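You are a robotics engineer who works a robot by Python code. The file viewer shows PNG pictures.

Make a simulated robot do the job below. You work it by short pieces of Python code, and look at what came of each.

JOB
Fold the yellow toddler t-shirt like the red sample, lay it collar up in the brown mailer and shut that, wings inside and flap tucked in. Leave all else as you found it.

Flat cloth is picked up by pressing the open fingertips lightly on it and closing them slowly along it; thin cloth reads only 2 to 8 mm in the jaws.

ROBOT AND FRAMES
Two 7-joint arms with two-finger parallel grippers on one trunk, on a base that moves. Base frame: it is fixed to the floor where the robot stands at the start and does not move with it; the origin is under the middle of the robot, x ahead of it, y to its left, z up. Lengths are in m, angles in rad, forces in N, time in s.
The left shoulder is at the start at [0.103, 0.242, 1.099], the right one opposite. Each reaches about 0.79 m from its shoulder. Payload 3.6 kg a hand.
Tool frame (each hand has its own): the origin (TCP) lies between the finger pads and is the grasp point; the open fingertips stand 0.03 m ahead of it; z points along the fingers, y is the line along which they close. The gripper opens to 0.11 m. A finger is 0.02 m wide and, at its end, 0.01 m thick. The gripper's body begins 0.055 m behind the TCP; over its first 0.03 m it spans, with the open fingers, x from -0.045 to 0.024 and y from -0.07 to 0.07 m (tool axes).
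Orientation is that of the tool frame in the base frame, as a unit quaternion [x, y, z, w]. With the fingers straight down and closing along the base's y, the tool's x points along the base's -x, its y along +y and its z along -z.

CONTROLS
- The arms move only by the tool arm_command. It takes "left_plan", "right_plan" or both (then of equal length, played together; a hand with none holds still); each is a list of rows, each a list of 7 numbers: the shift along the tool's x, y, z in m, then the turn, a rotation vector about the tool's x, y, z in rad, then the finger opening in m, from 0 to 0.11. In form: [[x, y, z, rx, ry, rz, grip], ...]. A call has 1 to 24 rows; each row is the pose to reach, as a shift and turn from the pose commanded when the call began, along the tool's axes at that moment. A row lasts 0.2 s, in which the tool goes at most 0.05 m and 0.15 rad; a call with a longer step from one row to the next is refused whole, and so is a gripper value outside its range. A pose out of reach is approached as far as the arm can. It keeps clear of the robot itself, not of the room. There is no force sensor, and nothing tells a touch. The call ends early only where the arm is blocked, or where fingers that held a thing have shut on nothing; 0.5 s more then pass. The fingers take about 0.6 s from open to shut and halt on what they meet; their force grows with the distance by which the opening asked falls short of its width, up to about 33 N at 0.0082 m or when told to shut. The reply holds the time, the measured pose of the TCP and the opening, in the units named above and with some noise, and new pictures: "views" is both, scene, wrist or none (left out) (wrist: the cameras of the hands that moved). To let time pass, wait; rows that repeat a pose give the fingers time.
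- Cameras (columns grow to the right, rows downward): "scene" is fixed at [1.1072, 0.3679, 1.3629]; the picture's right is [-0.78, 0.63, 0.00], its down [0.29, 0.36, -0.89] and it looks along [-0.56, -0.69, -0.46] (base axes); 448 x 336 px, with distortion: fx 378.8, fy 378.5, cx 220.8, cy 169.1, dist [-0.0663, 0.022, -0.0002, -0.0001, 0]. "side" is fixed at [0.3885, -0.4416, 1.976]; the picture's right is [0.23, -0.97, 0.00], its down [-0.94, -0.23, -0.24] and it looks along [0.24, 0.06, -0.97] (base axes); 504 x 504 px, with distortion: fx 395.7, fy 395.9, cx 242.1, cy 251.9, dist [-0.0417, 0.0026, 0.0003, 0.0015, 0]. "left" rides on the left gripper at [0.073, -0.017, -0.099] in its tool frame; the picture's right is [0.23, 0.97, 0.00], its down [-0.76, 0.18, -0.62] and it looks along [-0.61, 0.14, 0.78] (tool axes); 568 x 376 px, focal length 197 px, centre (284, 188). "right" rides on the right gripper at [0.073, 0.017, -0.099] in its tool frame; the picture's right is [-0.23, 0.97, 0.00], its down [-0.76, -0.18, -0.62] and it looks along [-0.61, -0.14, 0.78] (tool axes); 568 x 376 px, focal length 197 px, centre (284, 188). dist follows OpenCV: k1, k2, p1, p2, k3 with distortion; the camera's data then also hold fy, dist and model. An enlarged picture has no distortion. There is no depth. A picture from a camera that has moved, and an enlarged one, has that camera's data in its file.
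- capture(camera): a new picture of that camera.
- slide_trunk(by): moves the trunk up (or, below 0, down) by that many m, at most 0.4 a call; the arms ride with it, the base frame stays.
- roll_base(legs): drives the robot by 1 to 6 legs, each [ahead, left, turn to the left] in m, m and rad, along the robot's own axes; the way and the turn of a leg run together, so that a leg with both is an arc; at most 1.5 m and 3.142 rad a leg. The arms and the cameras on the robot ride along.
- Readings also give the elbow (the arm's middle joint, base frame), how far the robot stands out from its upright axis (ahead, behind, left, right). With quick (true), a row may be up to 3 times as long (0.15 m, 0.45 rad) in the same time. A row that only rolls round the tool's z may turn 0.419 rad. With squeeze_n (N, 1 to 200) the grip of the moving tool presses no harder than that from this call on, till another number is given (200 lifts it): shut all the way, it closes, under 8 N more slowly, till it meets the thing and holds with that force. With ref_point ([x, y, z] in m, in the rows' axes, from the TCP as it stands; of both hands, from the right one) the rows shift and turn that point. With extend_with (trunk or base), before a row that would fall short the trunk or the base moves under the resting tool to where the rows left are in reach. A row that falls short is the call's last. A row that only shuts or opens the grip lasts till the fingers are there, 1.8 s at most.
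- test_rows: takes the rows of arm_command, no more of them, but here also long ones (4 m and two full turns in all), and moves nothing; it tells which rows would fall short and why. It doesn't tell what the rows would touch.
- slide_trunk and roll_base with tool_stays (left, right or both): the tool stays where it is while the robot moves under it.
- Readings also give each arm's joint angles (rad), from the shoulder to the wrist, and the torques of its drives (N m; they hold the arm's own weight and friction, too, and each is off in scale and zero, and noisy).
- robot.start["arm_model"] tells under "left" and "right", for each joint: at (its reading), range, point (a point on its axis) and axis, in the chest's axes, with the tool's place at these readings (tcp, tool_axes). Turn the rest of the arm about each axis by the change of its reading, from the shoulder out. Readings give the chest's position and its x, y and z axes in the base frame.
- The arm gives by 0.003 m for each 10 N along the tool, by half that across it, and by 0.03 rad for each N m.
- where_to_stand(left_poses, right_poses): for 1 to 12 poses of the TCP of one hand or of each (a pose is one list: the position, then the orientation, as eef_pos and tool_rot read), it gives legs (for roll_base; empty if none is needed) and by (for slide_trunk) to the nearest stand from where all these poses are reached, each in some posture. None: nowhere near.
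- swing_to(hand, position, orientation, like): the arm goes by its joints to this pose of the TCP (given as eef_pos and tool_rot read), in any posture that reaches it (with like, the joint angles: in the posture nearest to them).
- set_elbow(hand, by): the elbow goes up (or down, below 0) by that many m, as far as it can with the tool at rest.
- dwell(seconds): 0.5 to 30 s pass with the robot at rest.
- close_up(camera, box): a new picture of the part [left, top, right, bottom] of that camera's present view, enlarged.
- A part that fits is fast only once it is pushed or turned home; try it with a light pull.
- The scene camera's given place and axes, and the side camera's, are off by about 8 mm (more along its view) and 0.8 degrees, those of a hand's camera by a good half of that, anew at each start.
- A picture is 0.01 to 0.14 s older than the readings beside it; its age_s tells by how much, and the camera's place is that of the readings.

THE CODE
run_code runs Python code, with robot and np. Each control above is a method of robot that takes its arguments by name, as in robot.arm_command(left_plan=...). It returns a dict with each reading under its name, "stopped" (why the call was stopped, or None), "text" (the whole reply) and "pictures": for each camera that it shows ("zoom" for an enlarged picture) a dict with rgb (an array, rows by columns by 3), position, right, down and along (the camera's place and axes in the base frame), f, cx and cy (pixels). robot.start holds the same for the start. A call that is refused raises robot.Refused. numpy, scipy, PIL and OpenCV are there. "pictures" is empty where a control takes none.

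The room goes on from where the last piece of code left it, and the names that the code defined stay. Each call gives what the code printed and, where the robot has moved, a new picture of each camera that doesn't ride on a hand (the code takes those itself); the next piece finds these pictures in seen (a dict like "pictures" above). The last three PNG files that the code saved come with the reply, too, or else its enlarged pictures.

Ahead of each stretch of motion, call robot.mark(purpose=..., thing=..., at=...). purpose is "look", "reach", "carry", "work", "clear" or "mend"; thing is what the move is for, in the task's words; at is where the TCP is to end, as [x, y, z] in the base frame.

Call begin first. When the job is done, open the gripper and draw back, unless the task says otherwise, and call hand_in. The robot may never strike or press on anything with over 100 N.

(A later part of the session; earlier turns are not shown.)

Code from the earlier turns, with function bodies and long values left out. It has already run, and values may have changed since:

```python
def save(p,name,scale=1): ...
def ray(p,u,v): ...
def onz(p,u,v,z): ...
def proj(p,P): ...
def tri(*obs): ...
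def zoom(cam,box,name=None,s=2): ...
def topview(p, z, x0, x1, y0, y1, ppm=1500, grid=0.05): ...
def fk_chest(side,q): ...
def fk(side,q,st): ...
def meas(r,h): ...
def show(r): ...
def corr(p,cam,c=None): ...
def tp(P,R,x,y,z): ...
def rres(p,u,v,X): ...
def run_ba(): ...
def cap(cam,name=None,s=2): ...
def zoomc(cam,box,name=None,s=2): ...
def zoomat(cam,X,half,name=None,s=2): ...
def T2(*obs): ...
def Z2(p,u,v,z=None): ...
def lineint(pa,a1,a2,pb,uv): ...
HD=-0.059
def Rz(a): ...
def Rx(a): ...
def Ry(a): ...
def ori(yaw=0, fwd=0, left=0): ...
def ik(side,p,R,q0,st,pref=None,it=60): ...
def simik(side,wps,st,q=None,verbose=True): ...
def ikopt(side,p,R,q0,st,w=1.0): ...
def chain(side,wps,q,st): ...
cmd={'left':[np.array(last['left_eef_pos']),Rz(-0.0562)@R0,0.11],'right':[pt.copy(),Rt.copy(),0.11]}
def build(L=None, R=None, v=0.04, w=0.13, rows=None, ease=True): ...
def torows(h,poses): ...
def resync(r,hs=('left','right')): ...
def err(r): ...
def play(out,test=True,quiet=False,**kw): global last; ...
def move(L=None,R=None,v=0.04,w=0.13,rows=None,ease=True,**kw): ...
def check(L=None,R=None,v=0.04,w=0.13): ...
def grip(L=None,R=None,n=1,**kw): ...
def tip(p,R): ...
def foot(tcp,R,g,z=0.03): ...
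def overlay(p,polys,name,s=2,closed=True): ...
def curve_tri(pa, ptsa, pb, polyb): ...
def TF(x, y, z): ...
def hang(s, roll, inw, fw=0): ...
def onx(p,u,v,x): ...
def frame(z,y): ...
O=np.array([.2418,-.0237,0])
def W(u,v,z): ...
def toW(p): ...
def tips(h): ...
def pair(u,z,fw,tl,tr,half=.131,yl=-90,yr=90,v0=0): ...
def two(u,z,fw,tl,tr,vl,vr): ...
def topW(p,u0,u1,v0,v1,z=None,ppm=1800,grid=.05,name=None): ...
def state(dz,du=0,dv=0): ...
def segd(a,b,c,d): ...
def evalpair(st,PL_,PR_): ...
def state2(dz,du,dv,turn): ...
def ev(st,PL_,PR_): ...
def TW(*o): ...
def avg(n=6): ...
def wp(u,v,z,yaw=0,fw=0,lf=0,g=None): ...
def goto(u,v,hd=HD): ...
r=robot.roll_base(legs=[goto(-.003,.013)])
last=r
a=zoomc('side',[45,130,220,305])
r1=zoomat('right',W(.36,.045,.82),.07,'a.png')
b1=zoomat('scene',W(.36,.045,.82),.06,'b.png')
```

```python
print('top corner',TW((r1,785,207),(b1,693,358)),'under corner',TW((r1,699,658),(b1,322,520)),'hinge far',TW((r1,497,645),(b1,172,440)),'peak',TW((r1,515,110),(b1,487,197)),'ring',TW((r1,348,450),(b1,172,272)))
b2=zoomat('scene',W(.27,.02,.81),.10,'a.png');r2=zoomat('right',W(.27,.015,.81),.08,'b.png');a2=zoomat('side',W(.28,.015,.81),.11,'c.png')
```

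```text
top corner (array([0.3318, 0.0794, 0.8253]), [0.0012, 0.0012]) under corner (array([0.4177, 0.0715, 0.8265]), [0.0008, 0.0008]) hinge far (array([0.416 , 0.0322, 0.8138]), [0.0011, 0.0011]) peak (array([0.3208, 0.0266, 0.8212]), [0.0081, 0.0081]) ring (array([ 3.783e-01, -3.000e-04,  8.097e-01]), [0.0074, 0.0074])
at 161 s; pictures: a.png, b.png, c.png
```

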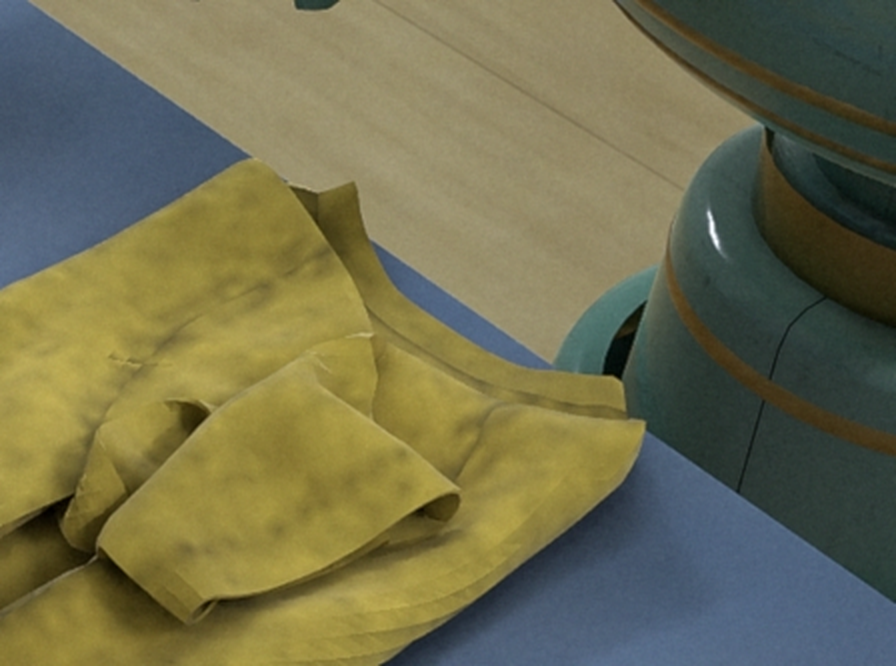

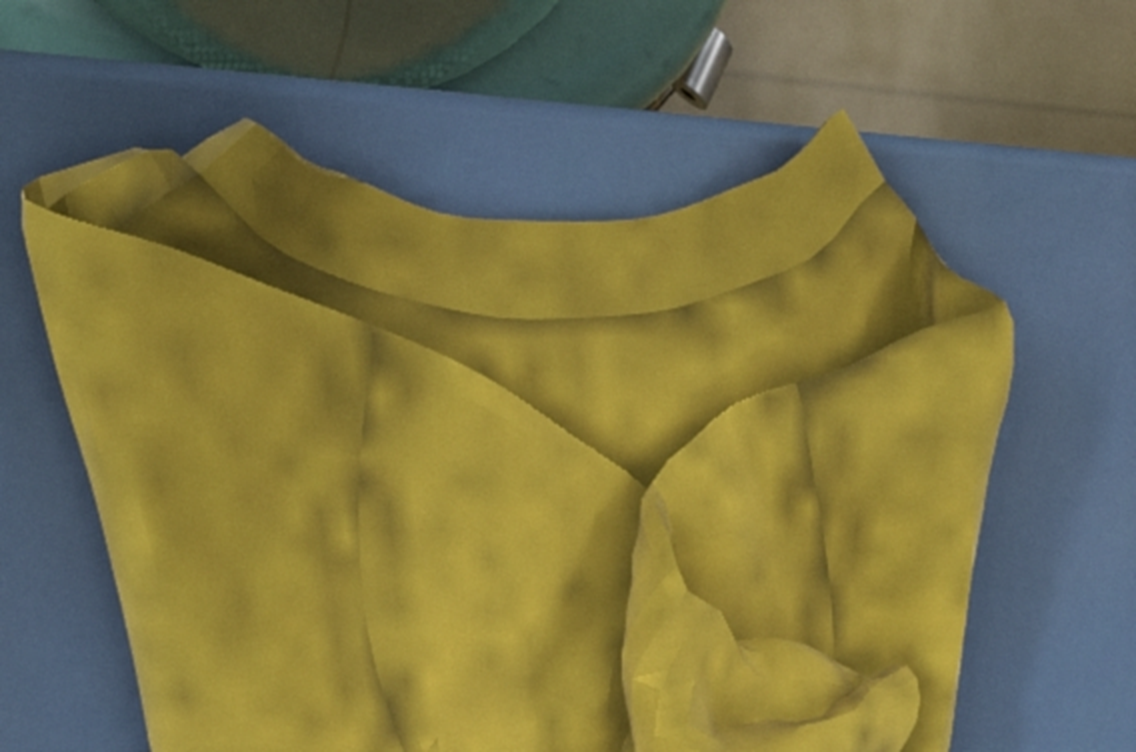

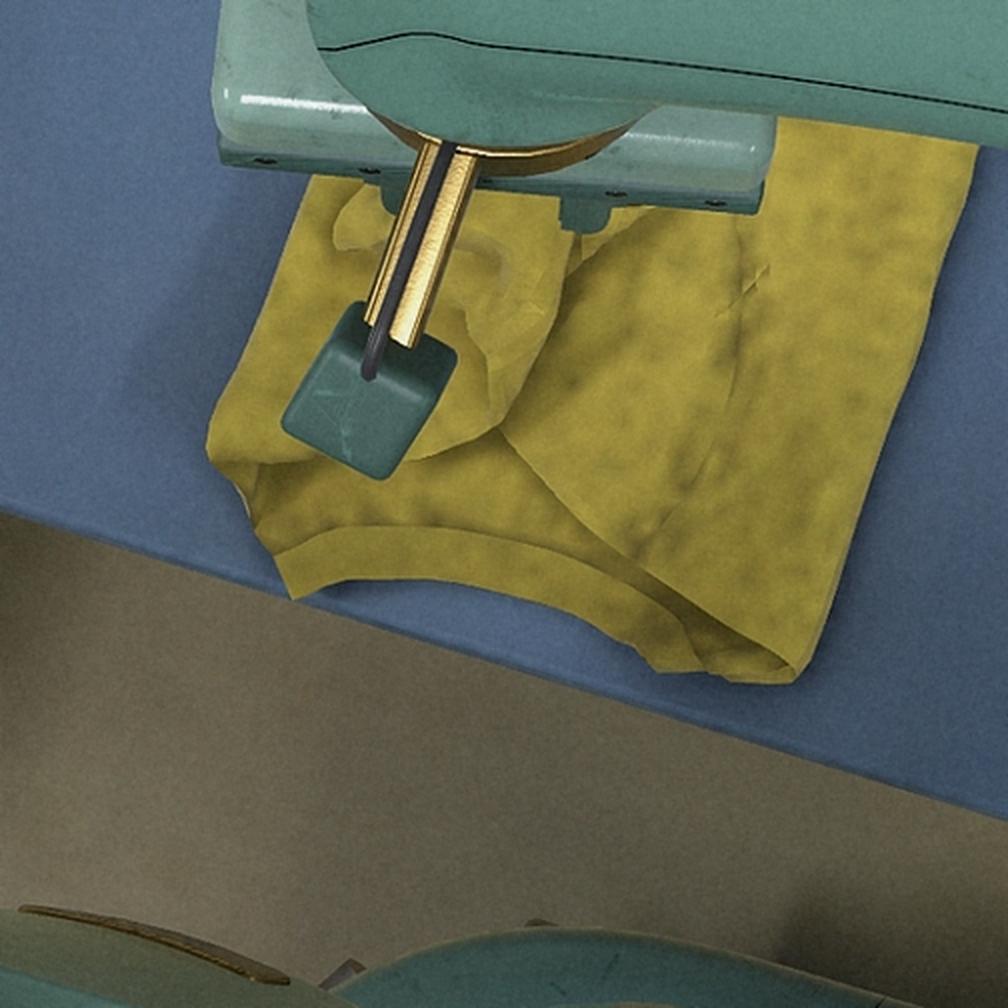

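```python
print(cmd)
a=cap('side','a.png'); b=cap('scene','b.png')
```

```text
{'left': [array([0.8875, 0.0167, 0.9622]), array([[-0.91772585, -0.2628092 ,  0.29784323],
       [-0.11622799,  0.89468189,  0.43131819],
       [-0.37982933,  0.36121413, -0.85161848]]), np.float64(0.028)], 'right': [array([ 0.5826, -0.0534,  0.9728]), array([[-0.97874024, -0.19560424, -0.06169712],
       [-0.20508502,  0.92925813,  0.3072775 ],
       [-0.00277223,  0.31339801, -0.94961782]]), np.float64(0.028)]}
at 161 s; pictures: a.png, b.png
```

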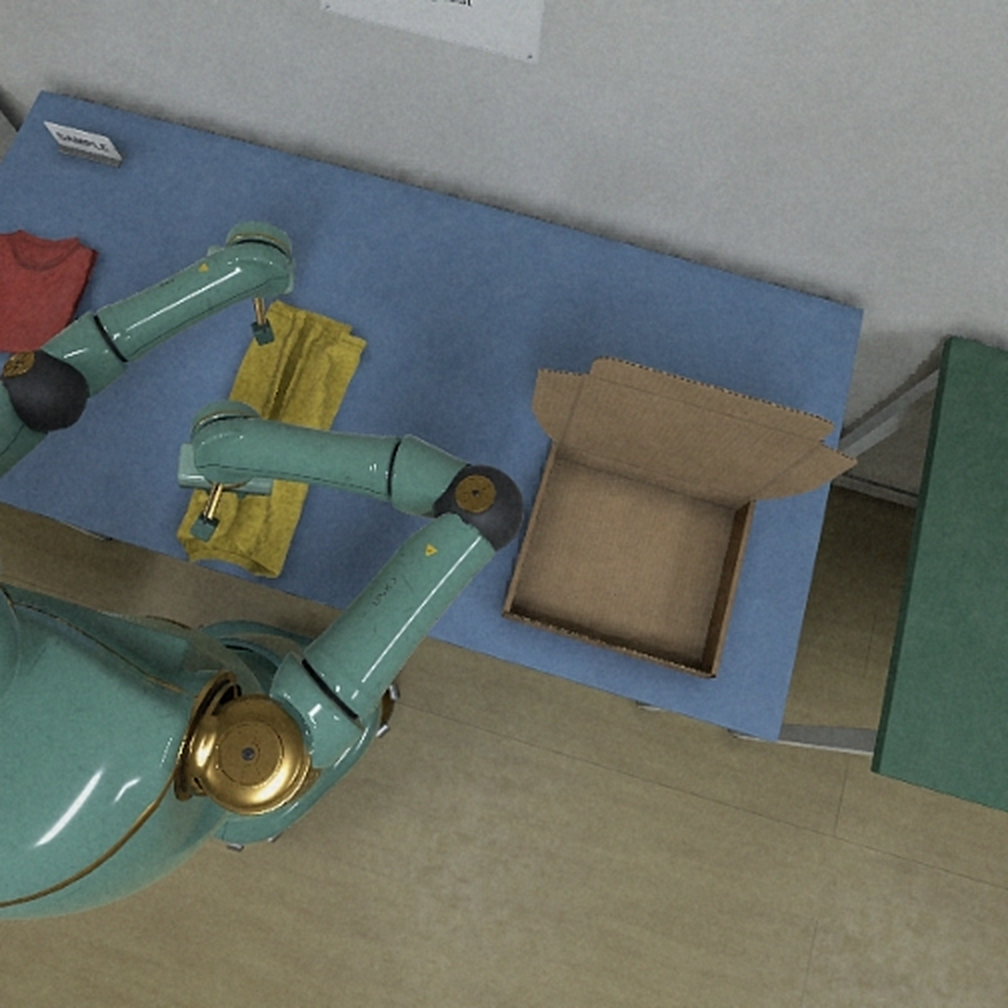

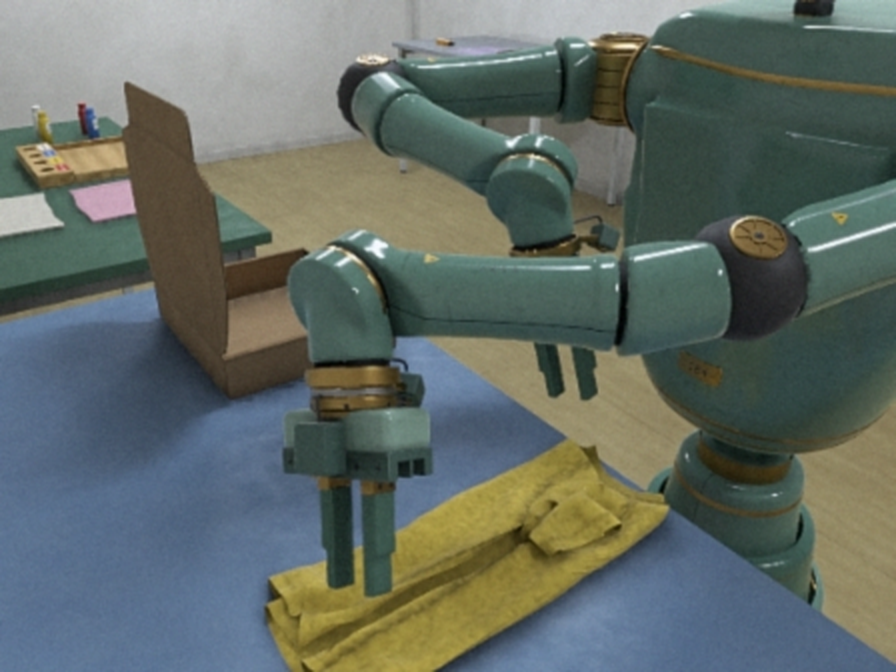

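```python
a=zoomat('scene',W(.33,.02,.81),.11,'a.png'); b=zoomat('right',W(.30,.02,.81),.10,'b.png'); c=zoomat('side',W(.62,.47,.81),.16,'c.png')
```

```text
at 161 s; pictures: a.png, b.png, c.png
```

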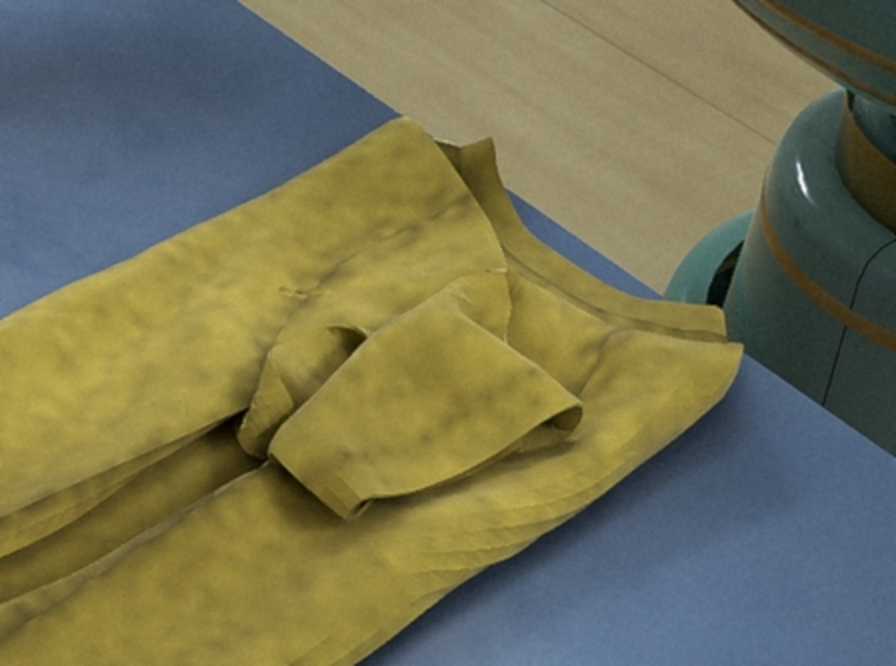

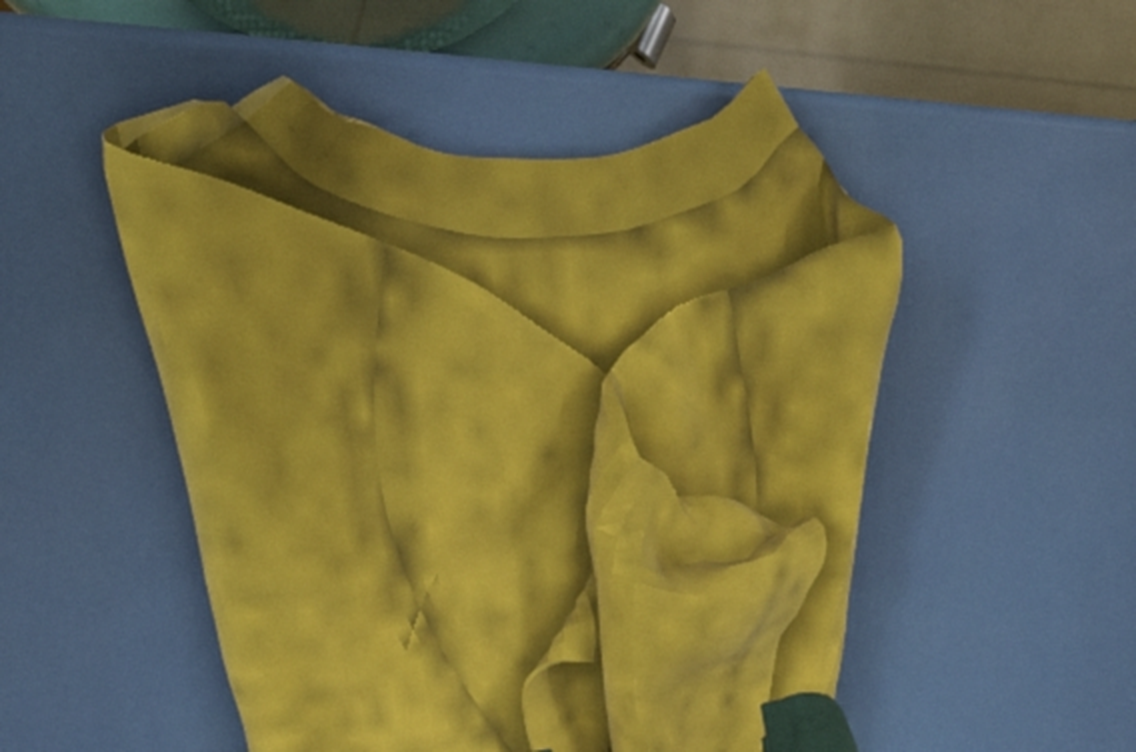

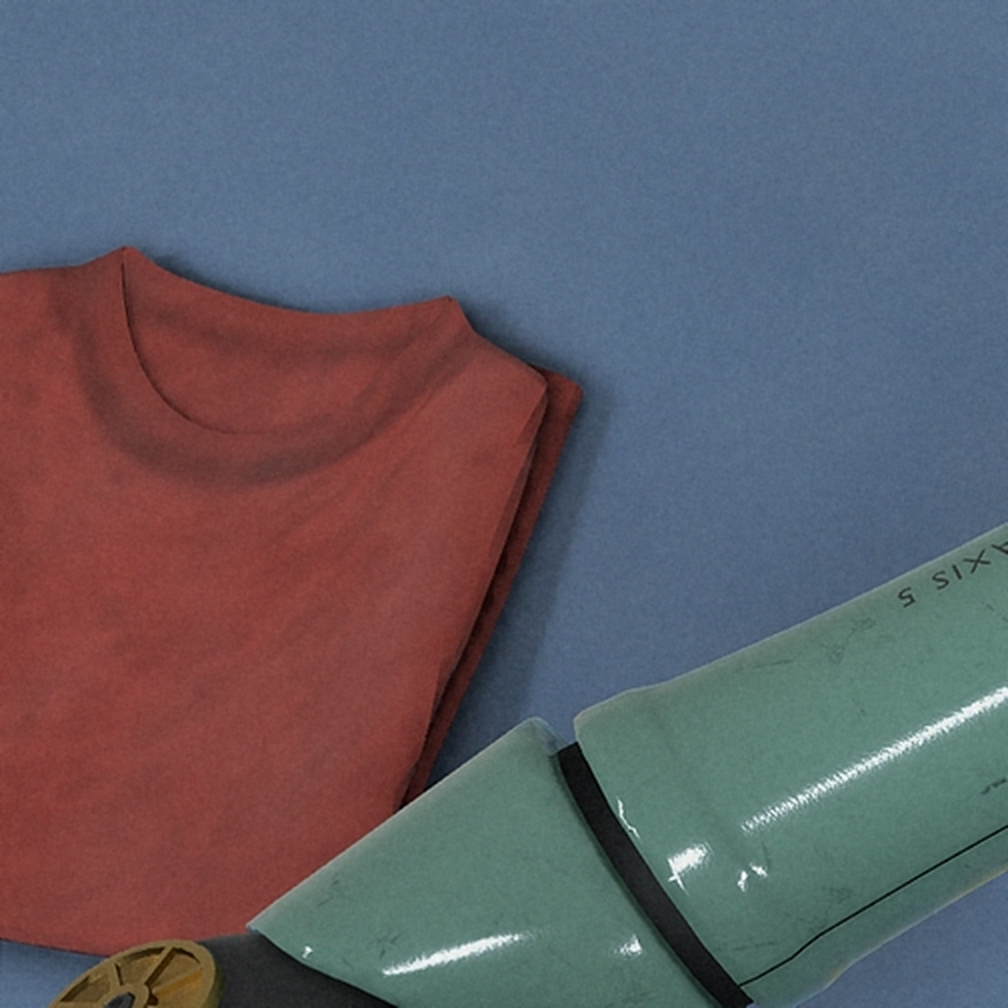

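```python
def pinch_pose(h,ui,v,z,g,fw=4,lean=8):
    # ui: inner face of the inner (far) finger; closing along u
    s=1 if h=='left' else -1
    return wp(ui-g/2,v,z,-90*s,fw,-lean*s,g)
pl=pinch_pose('left',.298,.084,.803,.044); pr=pinch_pose('right',.292,-.054,.803,.044)
overlay(b,foot(*pl)+foot(*pr),'b.png'); overlay(a,foot(*pl)+foot(*pr),'a.png')
for P in (pl,pr): print([toW(f).mean(0).round(4) for f in foot(*P)],[toW(f)[:,2].min() for f in foot(*P)])
for dz in(0,-.03,-.06,-.1):
  for du in (0,.02):
    st=state2(dz,du,.013,0)
    res=[]
    for fe in(-10,0,8,15):
        PL_=[(W(.28,.084,.803),ori(-90,4,-8)),(W(.46,.084,.92),ori(-90,4,-8)),(W(.642,.084,.825),ori(-90,fe,-8))]
        PR_=[(W(.275,-.054,.803),ori(90,4,8)),(W(.46,-.054,.92),ori(90,4,8)),(W(.647,-.054,.825),ori(90,fe,8))]
        res.append((fe,ev(st,PL_,PR_)))
    print(dz,du,res)
print(last['chest position'],last['text'][-900:])
```

```text
Traceback (most recent call last):
  File "code80", line 7, in <module>
    for P in (pl,pr): print([toW(f).mean(0).round(4) for f in foot(*P)],[toW(f)[:,2].min() for f in foot(*P)])
                             ~~~^^^
  File "code50", line 4, in toW
    def toW(p): return (Rz(-HD)@(np.array(p)-O)).round(4)
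                        ~~~~~~~^^~~~~~~~~~~~~~~
ValueError: matmul: Input operand 1 has a mismatch in its core dimension 0, with gufunc signature (n?,k),(k,m?)->(n?,m?) (size 4 is different from 3)
at 161 s; pictures: b.png, a.png
```

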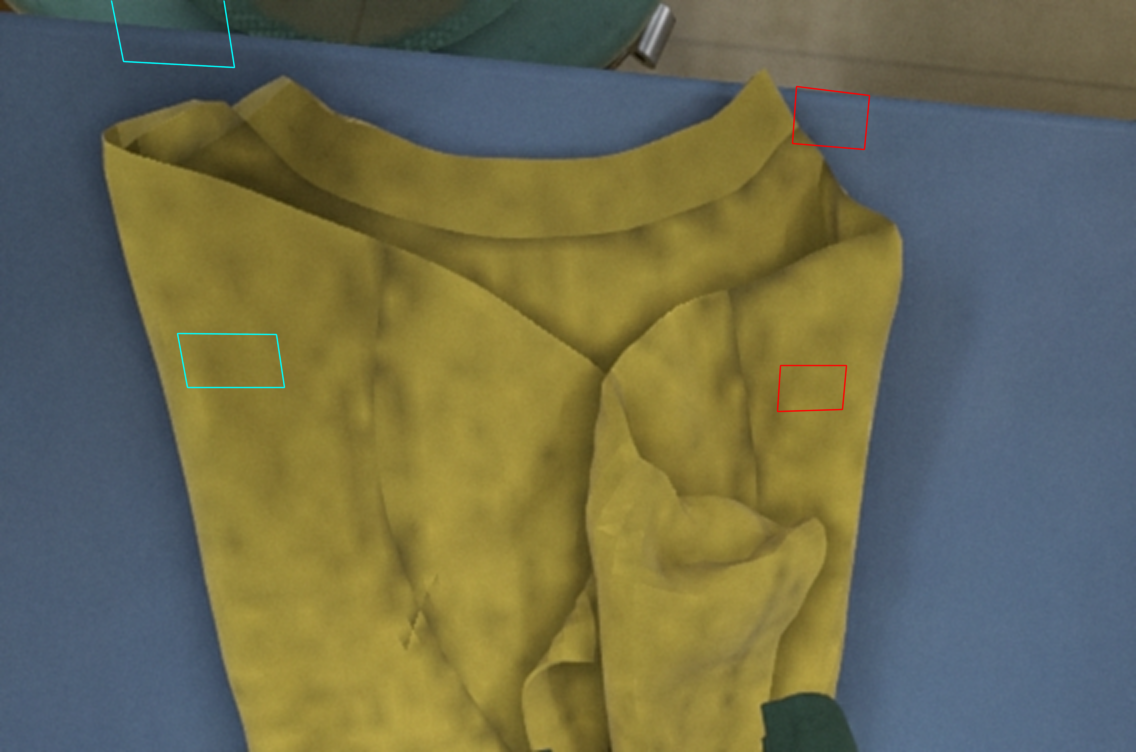

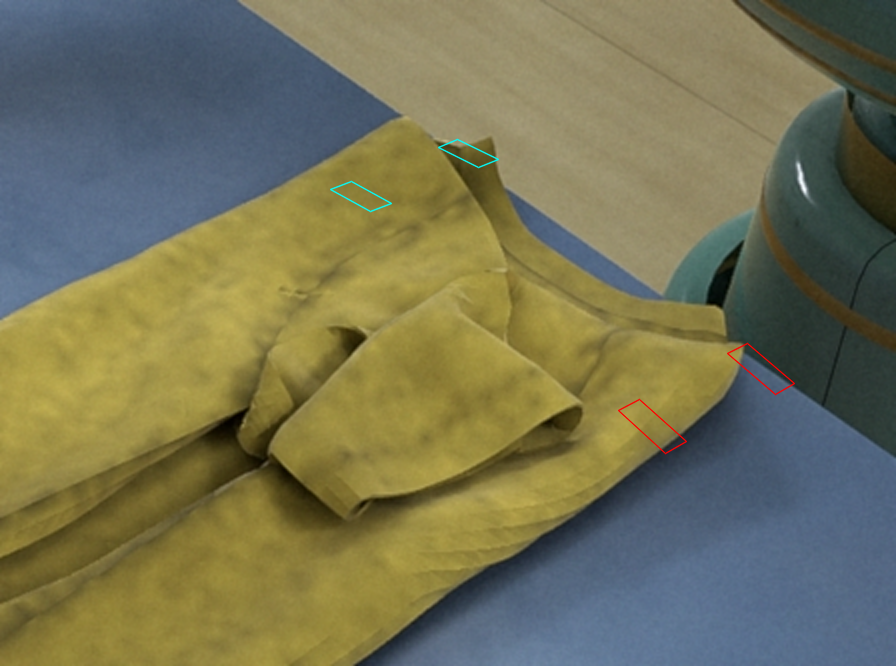

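```python
def toWn(P): return ((np.array(P)-O)@Rz(-HD).T).round(4)
for P in (pl,pr): print([toWn(f).mean(0).round(4) for f in foot(*P)],[toWn(f)[:,2].min() for f in foot(*P)])
for dz in(0,-.03,-.06,-.1):
  for du in (0,.02):
    st=state2(dz,du,.013,0)
    res=[]
    for fe in(-10,0,8,15):
        PL_=[(W(.28,.084,.803),ori(-90,4,-8)),(W(.46,.084,.92),ori(-90,4,-8)),(W(.642,.084,.825),ori(-90,fe,-8))]
        PR_=[(W(.275,-.054,.803),ori(90,4,8)),(W(.46,-.054,.92),ori(90,4,8)),(W(.647,-.054,.825),ori(90,fe,8))]
        res.append((fe,ev(st,PL_,PR_)))
    print(dz,du,res)
print(last['text'][-1200:])
```

```text
[array([0.303 , 0.0842, 0.8048]), array([0.249 , 0.0839, 0.8011])] [np.float64(0.8031), np.float64(0.7994)]
[array([ 0.243 , -0.0538,  0.8011]), array([ 0.297 , -0.0542,  0.8048])] [np.float64(0.7994), np.float64(0.8031)]
0 0 [(-10, (np.float64(-0.15), np.float64(0.16), np.float64(0.061))), (0, (np.float64(-0.15), np.float64(0.16), np.float64(0.021))), (8, (np.float64(0.09), np.float64(0.16), np.float64(0.0))), (15, (np.float64(0.22), np.float64(0.16), np.float64(0.0)))]
0 0.02 [(-10, (np.float64(-0.08), np.float64(0.16), np.float64(0.041))), (0, (np.float64(-0.13), np.float64(0.16), np.float64(0.0))), (8, (np.float64(0.17), np.float64(0.16), np.float64(0.0))), (15, (np.float64(0.17), np.float64(0.16), np.float64(0.0)))]
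-0.03 0 [(-10, (np.float64(-0.1), np.float64(0.16), np.float64(0.044))), (0, (np.float64(-0.2), np.float64(0.16), np.float64(0.0))), (8, (np.float64(0.13), np.float64(0.16), np.float64(0.0))), (15, (np.float64(0.13), np.float64(0.16), np.float64(0.0)))]
-0.03 0.02 [(-10, (np.float64(-0.15), np.float64(0.16), np.float64(0.022))), (0, (np.float64(0.08), np.float64(0.16), np.float64(0.0))), (8, (np.float64(0.08), np.float64(0.16), np.float64(0.0))), (15, (np.float64(0.08), np.float64(0.16), np.float64(0.0)))]
-0.06 0 [(-10, (np.float64(-0.05), np.float64(0.16), np.float64(0.028))), (0, (np.float64(0.04), np.float64(0.16), np.float64(0.0))), (8, (np.float64(0.04), np.float64(0.16), np.float64(0.0))), (15, (np.float64(0.04), np.float64(0.16), np.float64(0.0)))]
-0.06 0.02 [(-10, (np.float64(-0.31), np.float64(0.16), np.float64(0.007))), (0, (np.float64(0.02), np.float64(0.16), np.float64(0.007))), (8, (np.float64(0.02), np.float64(0.16), np.float64(0.007))), (15, (np.float64(0.02), np.float64(0.16), np.float64(0.007)))]
-0.1 0 [(-10, (np.float64(-0.31), np.float64(0.14), np.float64(0.023))), (0, (np.float64(0.02), np.float64(0.14), np.float64(0.023))), (8, (np.float64(0.02), np.float64(0.14), np.float64(0.023))), (15, (np.float64(0.02), np.float64(0.14), np.float64(0.023)))]
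-0.1 0.02 [(-10, (np.float64(0.02), np.float64(0.13), np.float64(0.039))), (0, (np.float64(0.02), np.float64(0.13), np.float64(0.039))), (8, (np.float64(0.02), np.float64(0.13), np.float64(0.039))), (15, (np.float64(0.02), np.float64(0.13), np.float64(0.039)))]
t: 160.9
left_eef_pos: [0.8875, 0.0167, 0.9622]
left_tool_rot: [-0.099, 0.957, 0.207, 0.177]
left_opening: 0.0279
left_joint angles: [1.461, -0.209, -1.25, 0.565, 1.272, -2.04, 1.658]
left_joint torques: [17.36, -2.14, 3.17, 1.95, -0.4, -0.25, 0.11]
left_elbow: [0.609, 0.121, 1.1389]
right_eef_pos: [0.5826, -0.0534, 0.9728]
right_tool_rot: [-0.102, 0.982, 0.158, -0.015]
right_opening: 0.0279
right_joint angles: [1.667, 0.515, -1.707, 2.162, 1.897, -1.354, 1.766]
right_joint torques: [12.27, 0.35, 6.75, 0.53, 0.02, 0.26, -0.03]
right_elbow: [0.5739, -0.3981, 1.188]
trunk travel left (down, up): [-0.318, 0.445]
robot x, y, heading: [0.2429, -0.011, -0.048]
stands out: [0.67, 0.28, 0.3, 0.43]
chest position: [0.2897, -0.0128, 1.2048]
chest axes: [[0.9899, -0.0517, -0.1323], [0.0522, 0.9986, 0.0006], [0.1321, -0.0075, 0.9912]]
at 161 s; pictures: none, as the robot has not moved
```

```python
def tr(L=None,R=None):
    a={}
    for h,Wp in(('left',L),('right',R)):
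        if Wp: a[h+'_plan']=torows(h,[(w[0],w[1],w[2] if w[2] is not None else cmd[h][2]) for w in Wp])
    return robot.test_rows(**a)['text']
for lean in (0,3,6):
    Lw=[wp(.48,.10,.92,-40,8,5,.044),pinch_pose('left',.300,.084,.86,.044,2,lean),pinch_pose('left',.300,.084,.8035,.044,2,lean),wp(.46,.084,.92,-90,4,-lean,0),wp(.642,.084,.825,-90,9,-lean,0)]
    Rw=[wp(.31,-.04,.92,50,0,10,.044),pinch_pose('right',.294,-.054,.86,.044,2,lean),pinch_pose('right',.294,-.054,.8035,.044,2,lean),wp(.46,-.054,.92,90,4,lean,0),wp(.647,-.054,.825,90,9,lean,0)]
    print(lean,tr(Lw,Rw))
simik('left',Lw,last);simik('right',Rw,last)
```

```text
0 every row is in reach
3 every row is in reach
6 every row is in reach
left [0.723 0.045 0.95 ] q [ 1.19  0.34 -1.14  1.76  1.9  -2.45  1.44] err 0.000 elbow [0.59 0.29 1.06]
left [0.523 0.047 0.89 ] q [ 0.75  0.47 -1.18  2.36  1.77 -2.46  0.91] err 0.000 elbow [0.5  0.34 0.97]
left [0.523 0.047 0.833] q [ 0.52  0.46 -1.11  2.25  1.45 -2.33  0.61] err 0.000 elbow [0.45 0.34 0.94]
left [0.704 0.036 0.95 ] q [ 1.02  0.33 -0.93  1.83  1.91 -2.45  0.5 ] err 0.000 elbow [0.57 0.29 1.03]
left [0.883 0.026 0.854] q [ 1.17 -0.04 -0.76  0.68  1.14 -1.66 -0.59] err 0.000 elbow [0.6  0.18 1.06]
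right [ 0.549 -0.087  0.95 ] q [ 1.65  0.54 -1.78  2.33  1.77 -1.5   1.39] err 0.000 elbow [ 0.57 -0.41  1.18]
right [ 0.509 -0.097  0.89 ] q [ 1.5   0.49 -1.91  2.38  1.53 -1.59  0.88] err 0.000 elbow [ 0.57 -0.39  1.14]
right [ 0.509 -0.097  0.833] q [ 1.36  0.49 -1.96  2.27  1.35 -1.54  0.81] err 0.000 elbow [ 0.56 -0.39  1.09]
right [ 0.696 -0.108  0.95 ] q [ 1.66  0.49 -1.72  1.84  1.89 -1.54  0.25] err 0.000 elbow [ 0.58 -0.39  1.19]
right [ 0.88  -0.119  0.854] q [ 1.42  0.06 -1.58  0.65  1.79 -1.35 -0.57] err 0.000 elbow [ 0.6  -0.26  1.11]
at 161 s; pictures: scene, side
```

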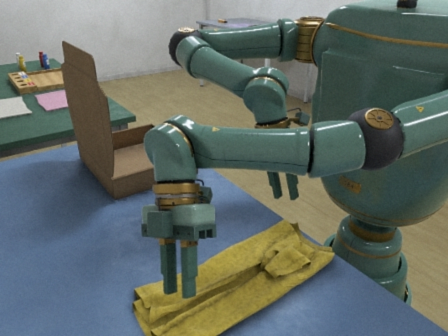

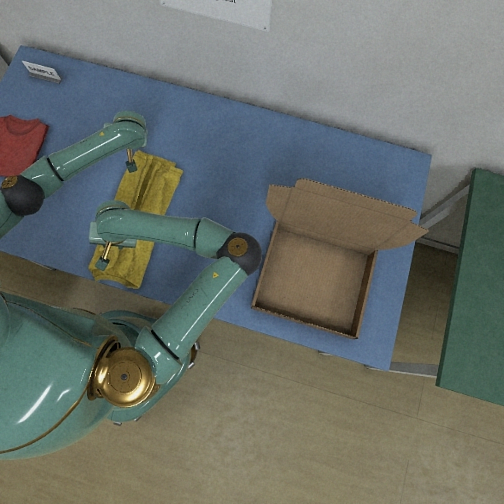

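```python
robot.mark(purpose='reach',thing='yellow t-shirt, both shoulders',at=[float(x) for x in pinch_pose('left',.300,.084,.8035,.044,2,3)[0]])
Lw=[wp(.44,.105,.915,-50,8,2,.044),pinch_pose('left',.300,.084,.845,.044,2,3)]
Rw=[wp(.29,-.055,.905,72,0,7,.044),pinch_pose('right',.294,-.054,.845,.044,2,3)]
r=move(L=Lw,R=Rw)
pl=pinch_pose('left',.300,.084,.8035,.044,2,3); pr=pinch_pose('right',.294,-.054,.8035,.044,2,3)
a=zoomat('left',W(.28,.07,.81),.06);overlay(a,foot(*pl),'a.png')
b=zoomat('right',W(.275,-.04,.81),.06);overlay(b,foot(*pr),'b.png')
```

```text
t 165.1 rows 16
left at [0.5239 0.0463 0.8754] d(mm) [0.6 0.9 0.5] dR [-0.    -0.001 -0.002] open 0.0439 q [ 0.77  0.46 -1.25  2.32  1.74 -2.46  0.92] tau [8.24, -0.74, 4.54, 3.92]
right at [ 0.5085 -0.0943  0.8756] d(mm) [-0.5  0.9  0.7] dR [-0.     0.005  0.001] open 0.0437 q [ 1.48  0.44 -1.93  2.34  1.54 -1.62  0.9 ] tau [10.94, 0.12, 5.46, 2.85]
at 165 s; pictures: scene, side, a.png, b.png
```

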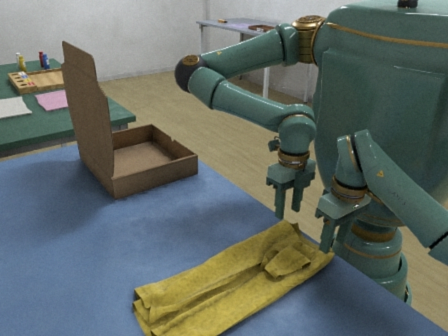

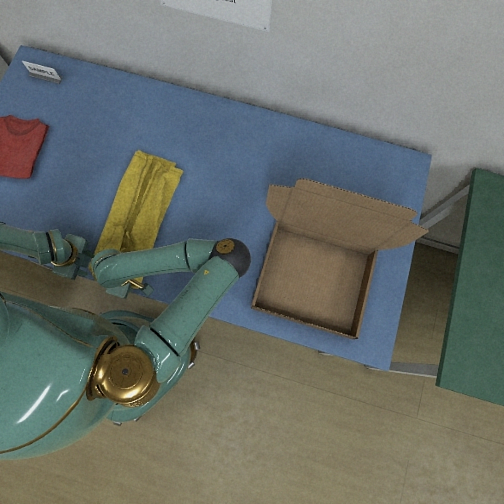

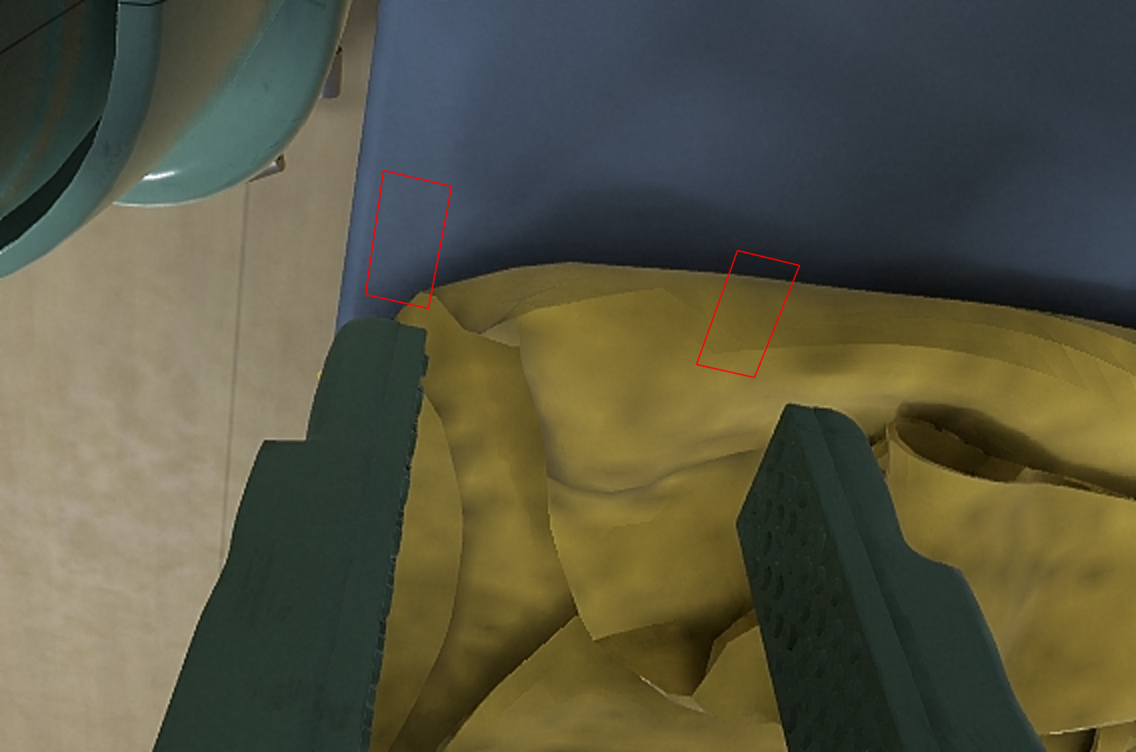

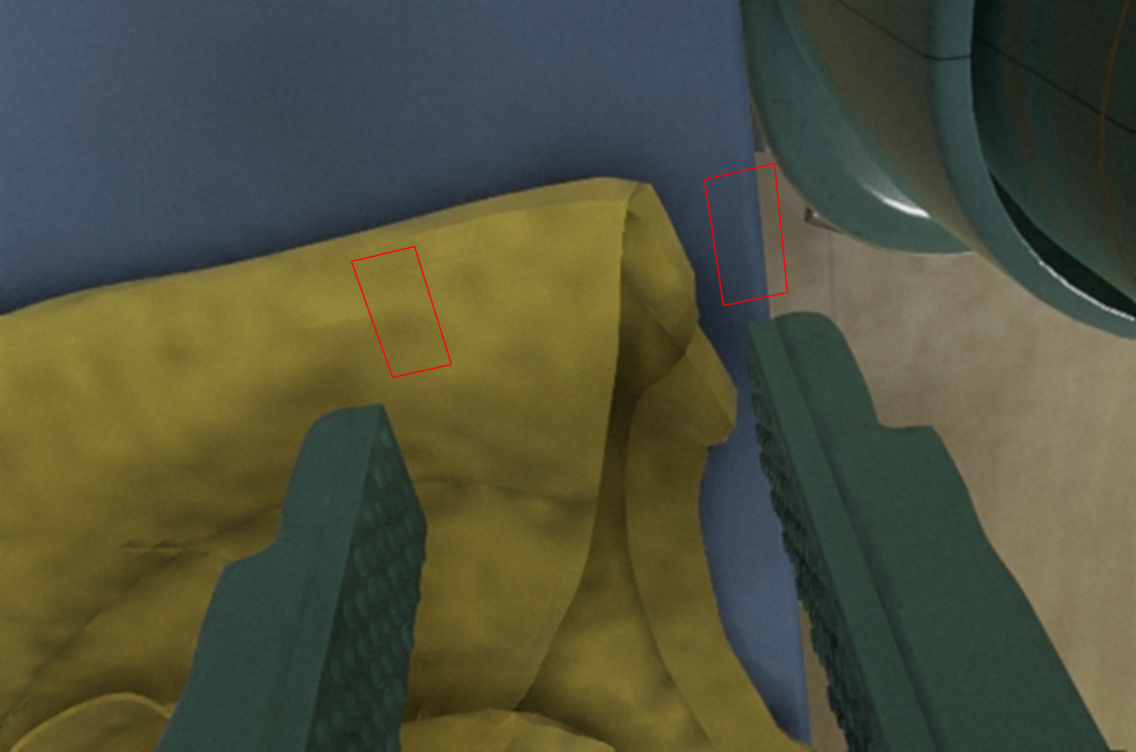

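```python
pl=pinch_pose('left',.299,.080,.8035,.046,2,3); pr=pinch_pose('right',.294,-.053,.8035,.044,2,3)
r=move(L=[pinch_pose('left',.299,.080,.822,.046,2,3),pl],R=[pinch_pose('right',.294,-.053,.822,.044,2,3),pr],v=[.02,.01],quiet=True)
err(r)
r=move(L=[wp(.296,.080,.8032,-90,2,-3,0)],R=[wp(.291,-.053,.8032,90,2,3,0)],rows=7,ease=False)
a=zoomat('left',W(.29,.07,.815),.06,'a.png')
b=zoomat('right',W(.285,-.04,.815),.06,'b.png')
c=zoomat('scene',W(.31,.02,.81),.11,'c.png')
```

```text
left at [0.5206 0.0423 0.8346] d(mm) [-0.5  0.8  1.2] dR [-0.005 -0.005 -0.002] open 0.0458 q [ 0.61  0.44 -1.21  2.24  1.51 -2.37  0.74] tau [6.03, 0.2, 3.11, 3.63]
right at [ 0.5088 -0.0931  0.8349] d(mm) [-0.3  1.1  1.5] dR [0.001 0.004 0.001] open 0.0437 q [ 1.37  0.44 -1.96  2.25  1.42 -1.6   0.85] tau [10.17, -0.48, 4.85, 2.91]
t 168.6 rows 7
left at [0.5401 0.0406 0.8352] d(mm) [-1.   0.3  2.1] dR [-0.002 -0.002 -0.005] open 0.0078 q [ 0.64  0.43 -1.18  2.19  1.52 -2.35  0.68] tau [6.97, 0.13, 3.87, 2.97]
right at [ 0.5275 -0.0939  0.8355] d(mm) [-0.5  1.4  2.4] dR [0.004 0.001 0.004] open 0.0063 q [ 1.38  0.45 -1.94  2.21  1.44 -1.57  0.78] tau [10.45, 0.5, 4.13, 1.75]
at 169 s; pictures: scene, side, a.png, b.png, c.png
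```

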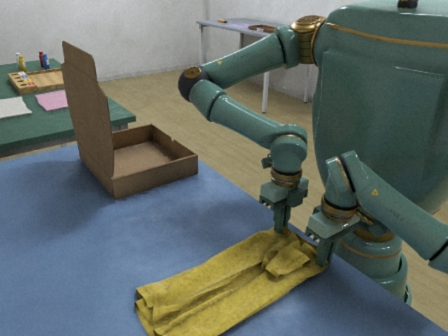

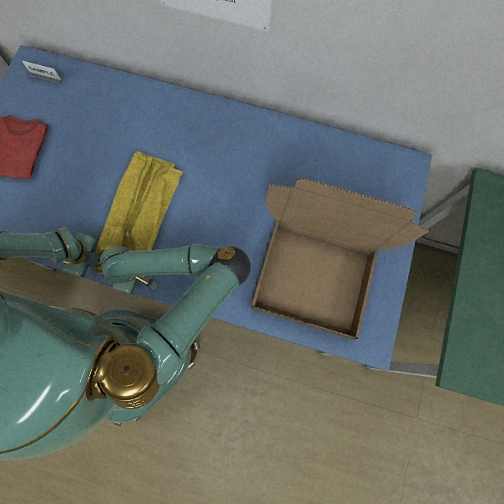

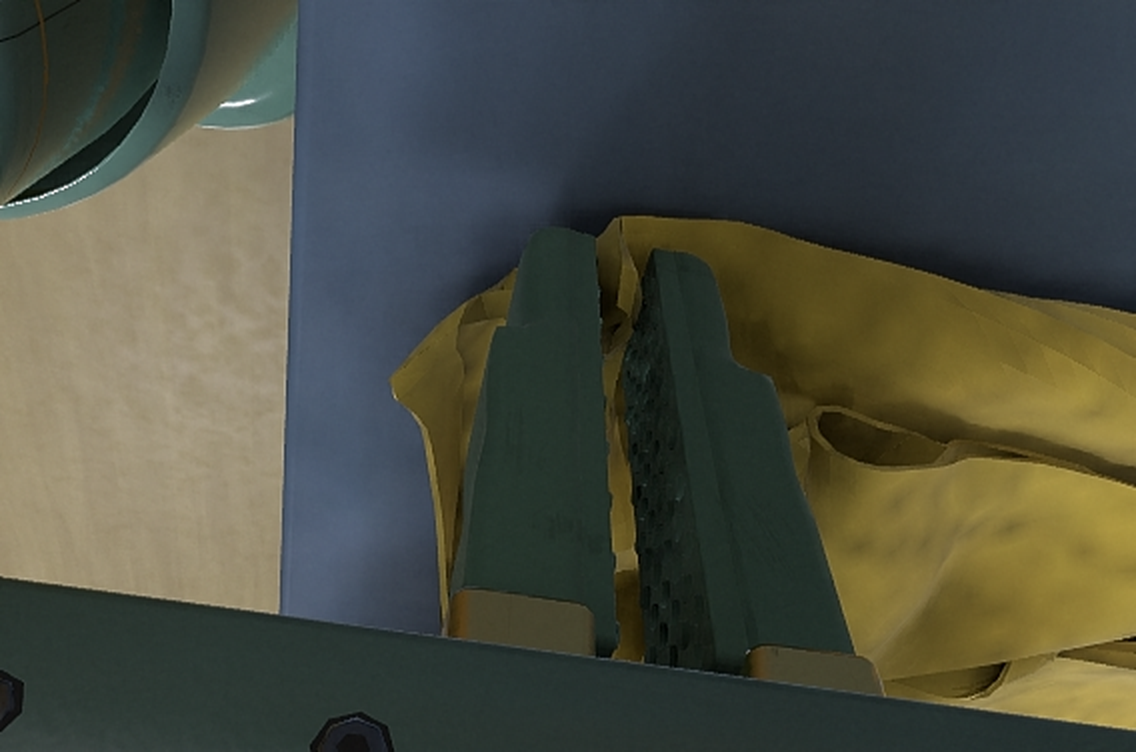

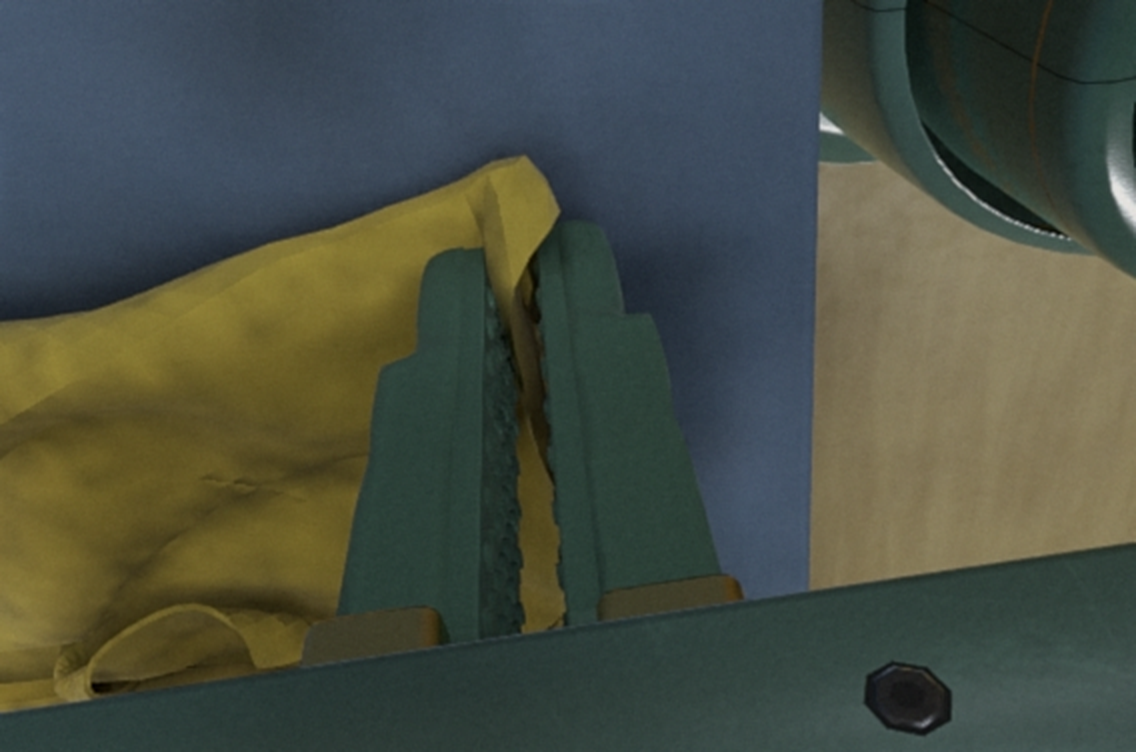

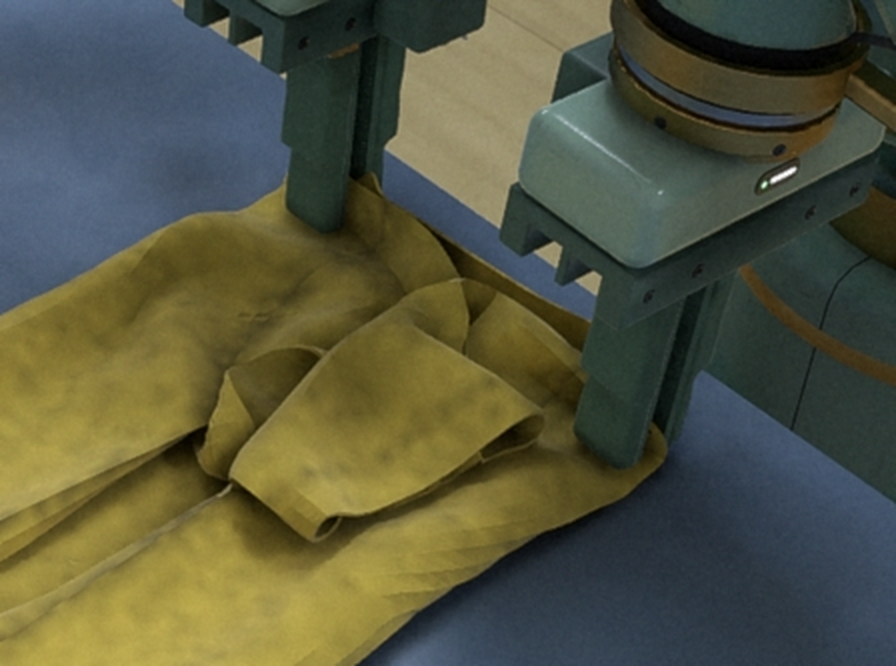

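```python
robot.mark(purpose='work',thing='yellow t-shirt, fold collar end over onto the hem',at=[float(x) for x in wp(.642,.081,.825,-90,9,-3)[0]])
path=[(.312,.84,2),(.355,.893,2),(.425,.937,0),(.50,.935,-2),(.575,.888,0)]
Lw=[wp(u,.0805,z,-90,f,-3,0) for u,z,f in path]; Rw=[wp(u-.004,-.053,z,90,f,3,0) for u,z,f in path]
r=move(L=Lw,R=Rw,v=[.018,.024,.026,.026,.022])
a=zoomat('left',W(.55,.05,.84),.13,'a.png')
b=zoomat('right',W(.55,-.02,.84),.13,'b.png')
c=zoomat('scene',W(.55,.02,.84),.14,'c.png')
```

```text
t 172.2 rows 16
left at [0.8204 0.0252 0.9185] d(mm) [-0.2  0.9  0.5] dR [-0.    -0.003  0.001] open 0.0032 q [ 1.16  0.08 -0.84  1.09  1.59 -2.23 -0.07] tau [16.12, -2.51, 4.03, 3.84]
right at [ 0.8091 -0.1105  0.9187] d(mm) [0.5 1.3 0.7] dR [-0.001  0.004  0.001] open 0.0036 q [ 1.55  0.24 -1.62  1.13  2.   -1.66 -0.17] tau [17.88, 0.05, 5.72, 0.5]
at 172 s; pictures: scene, side, a.png, b.png, c.png
```

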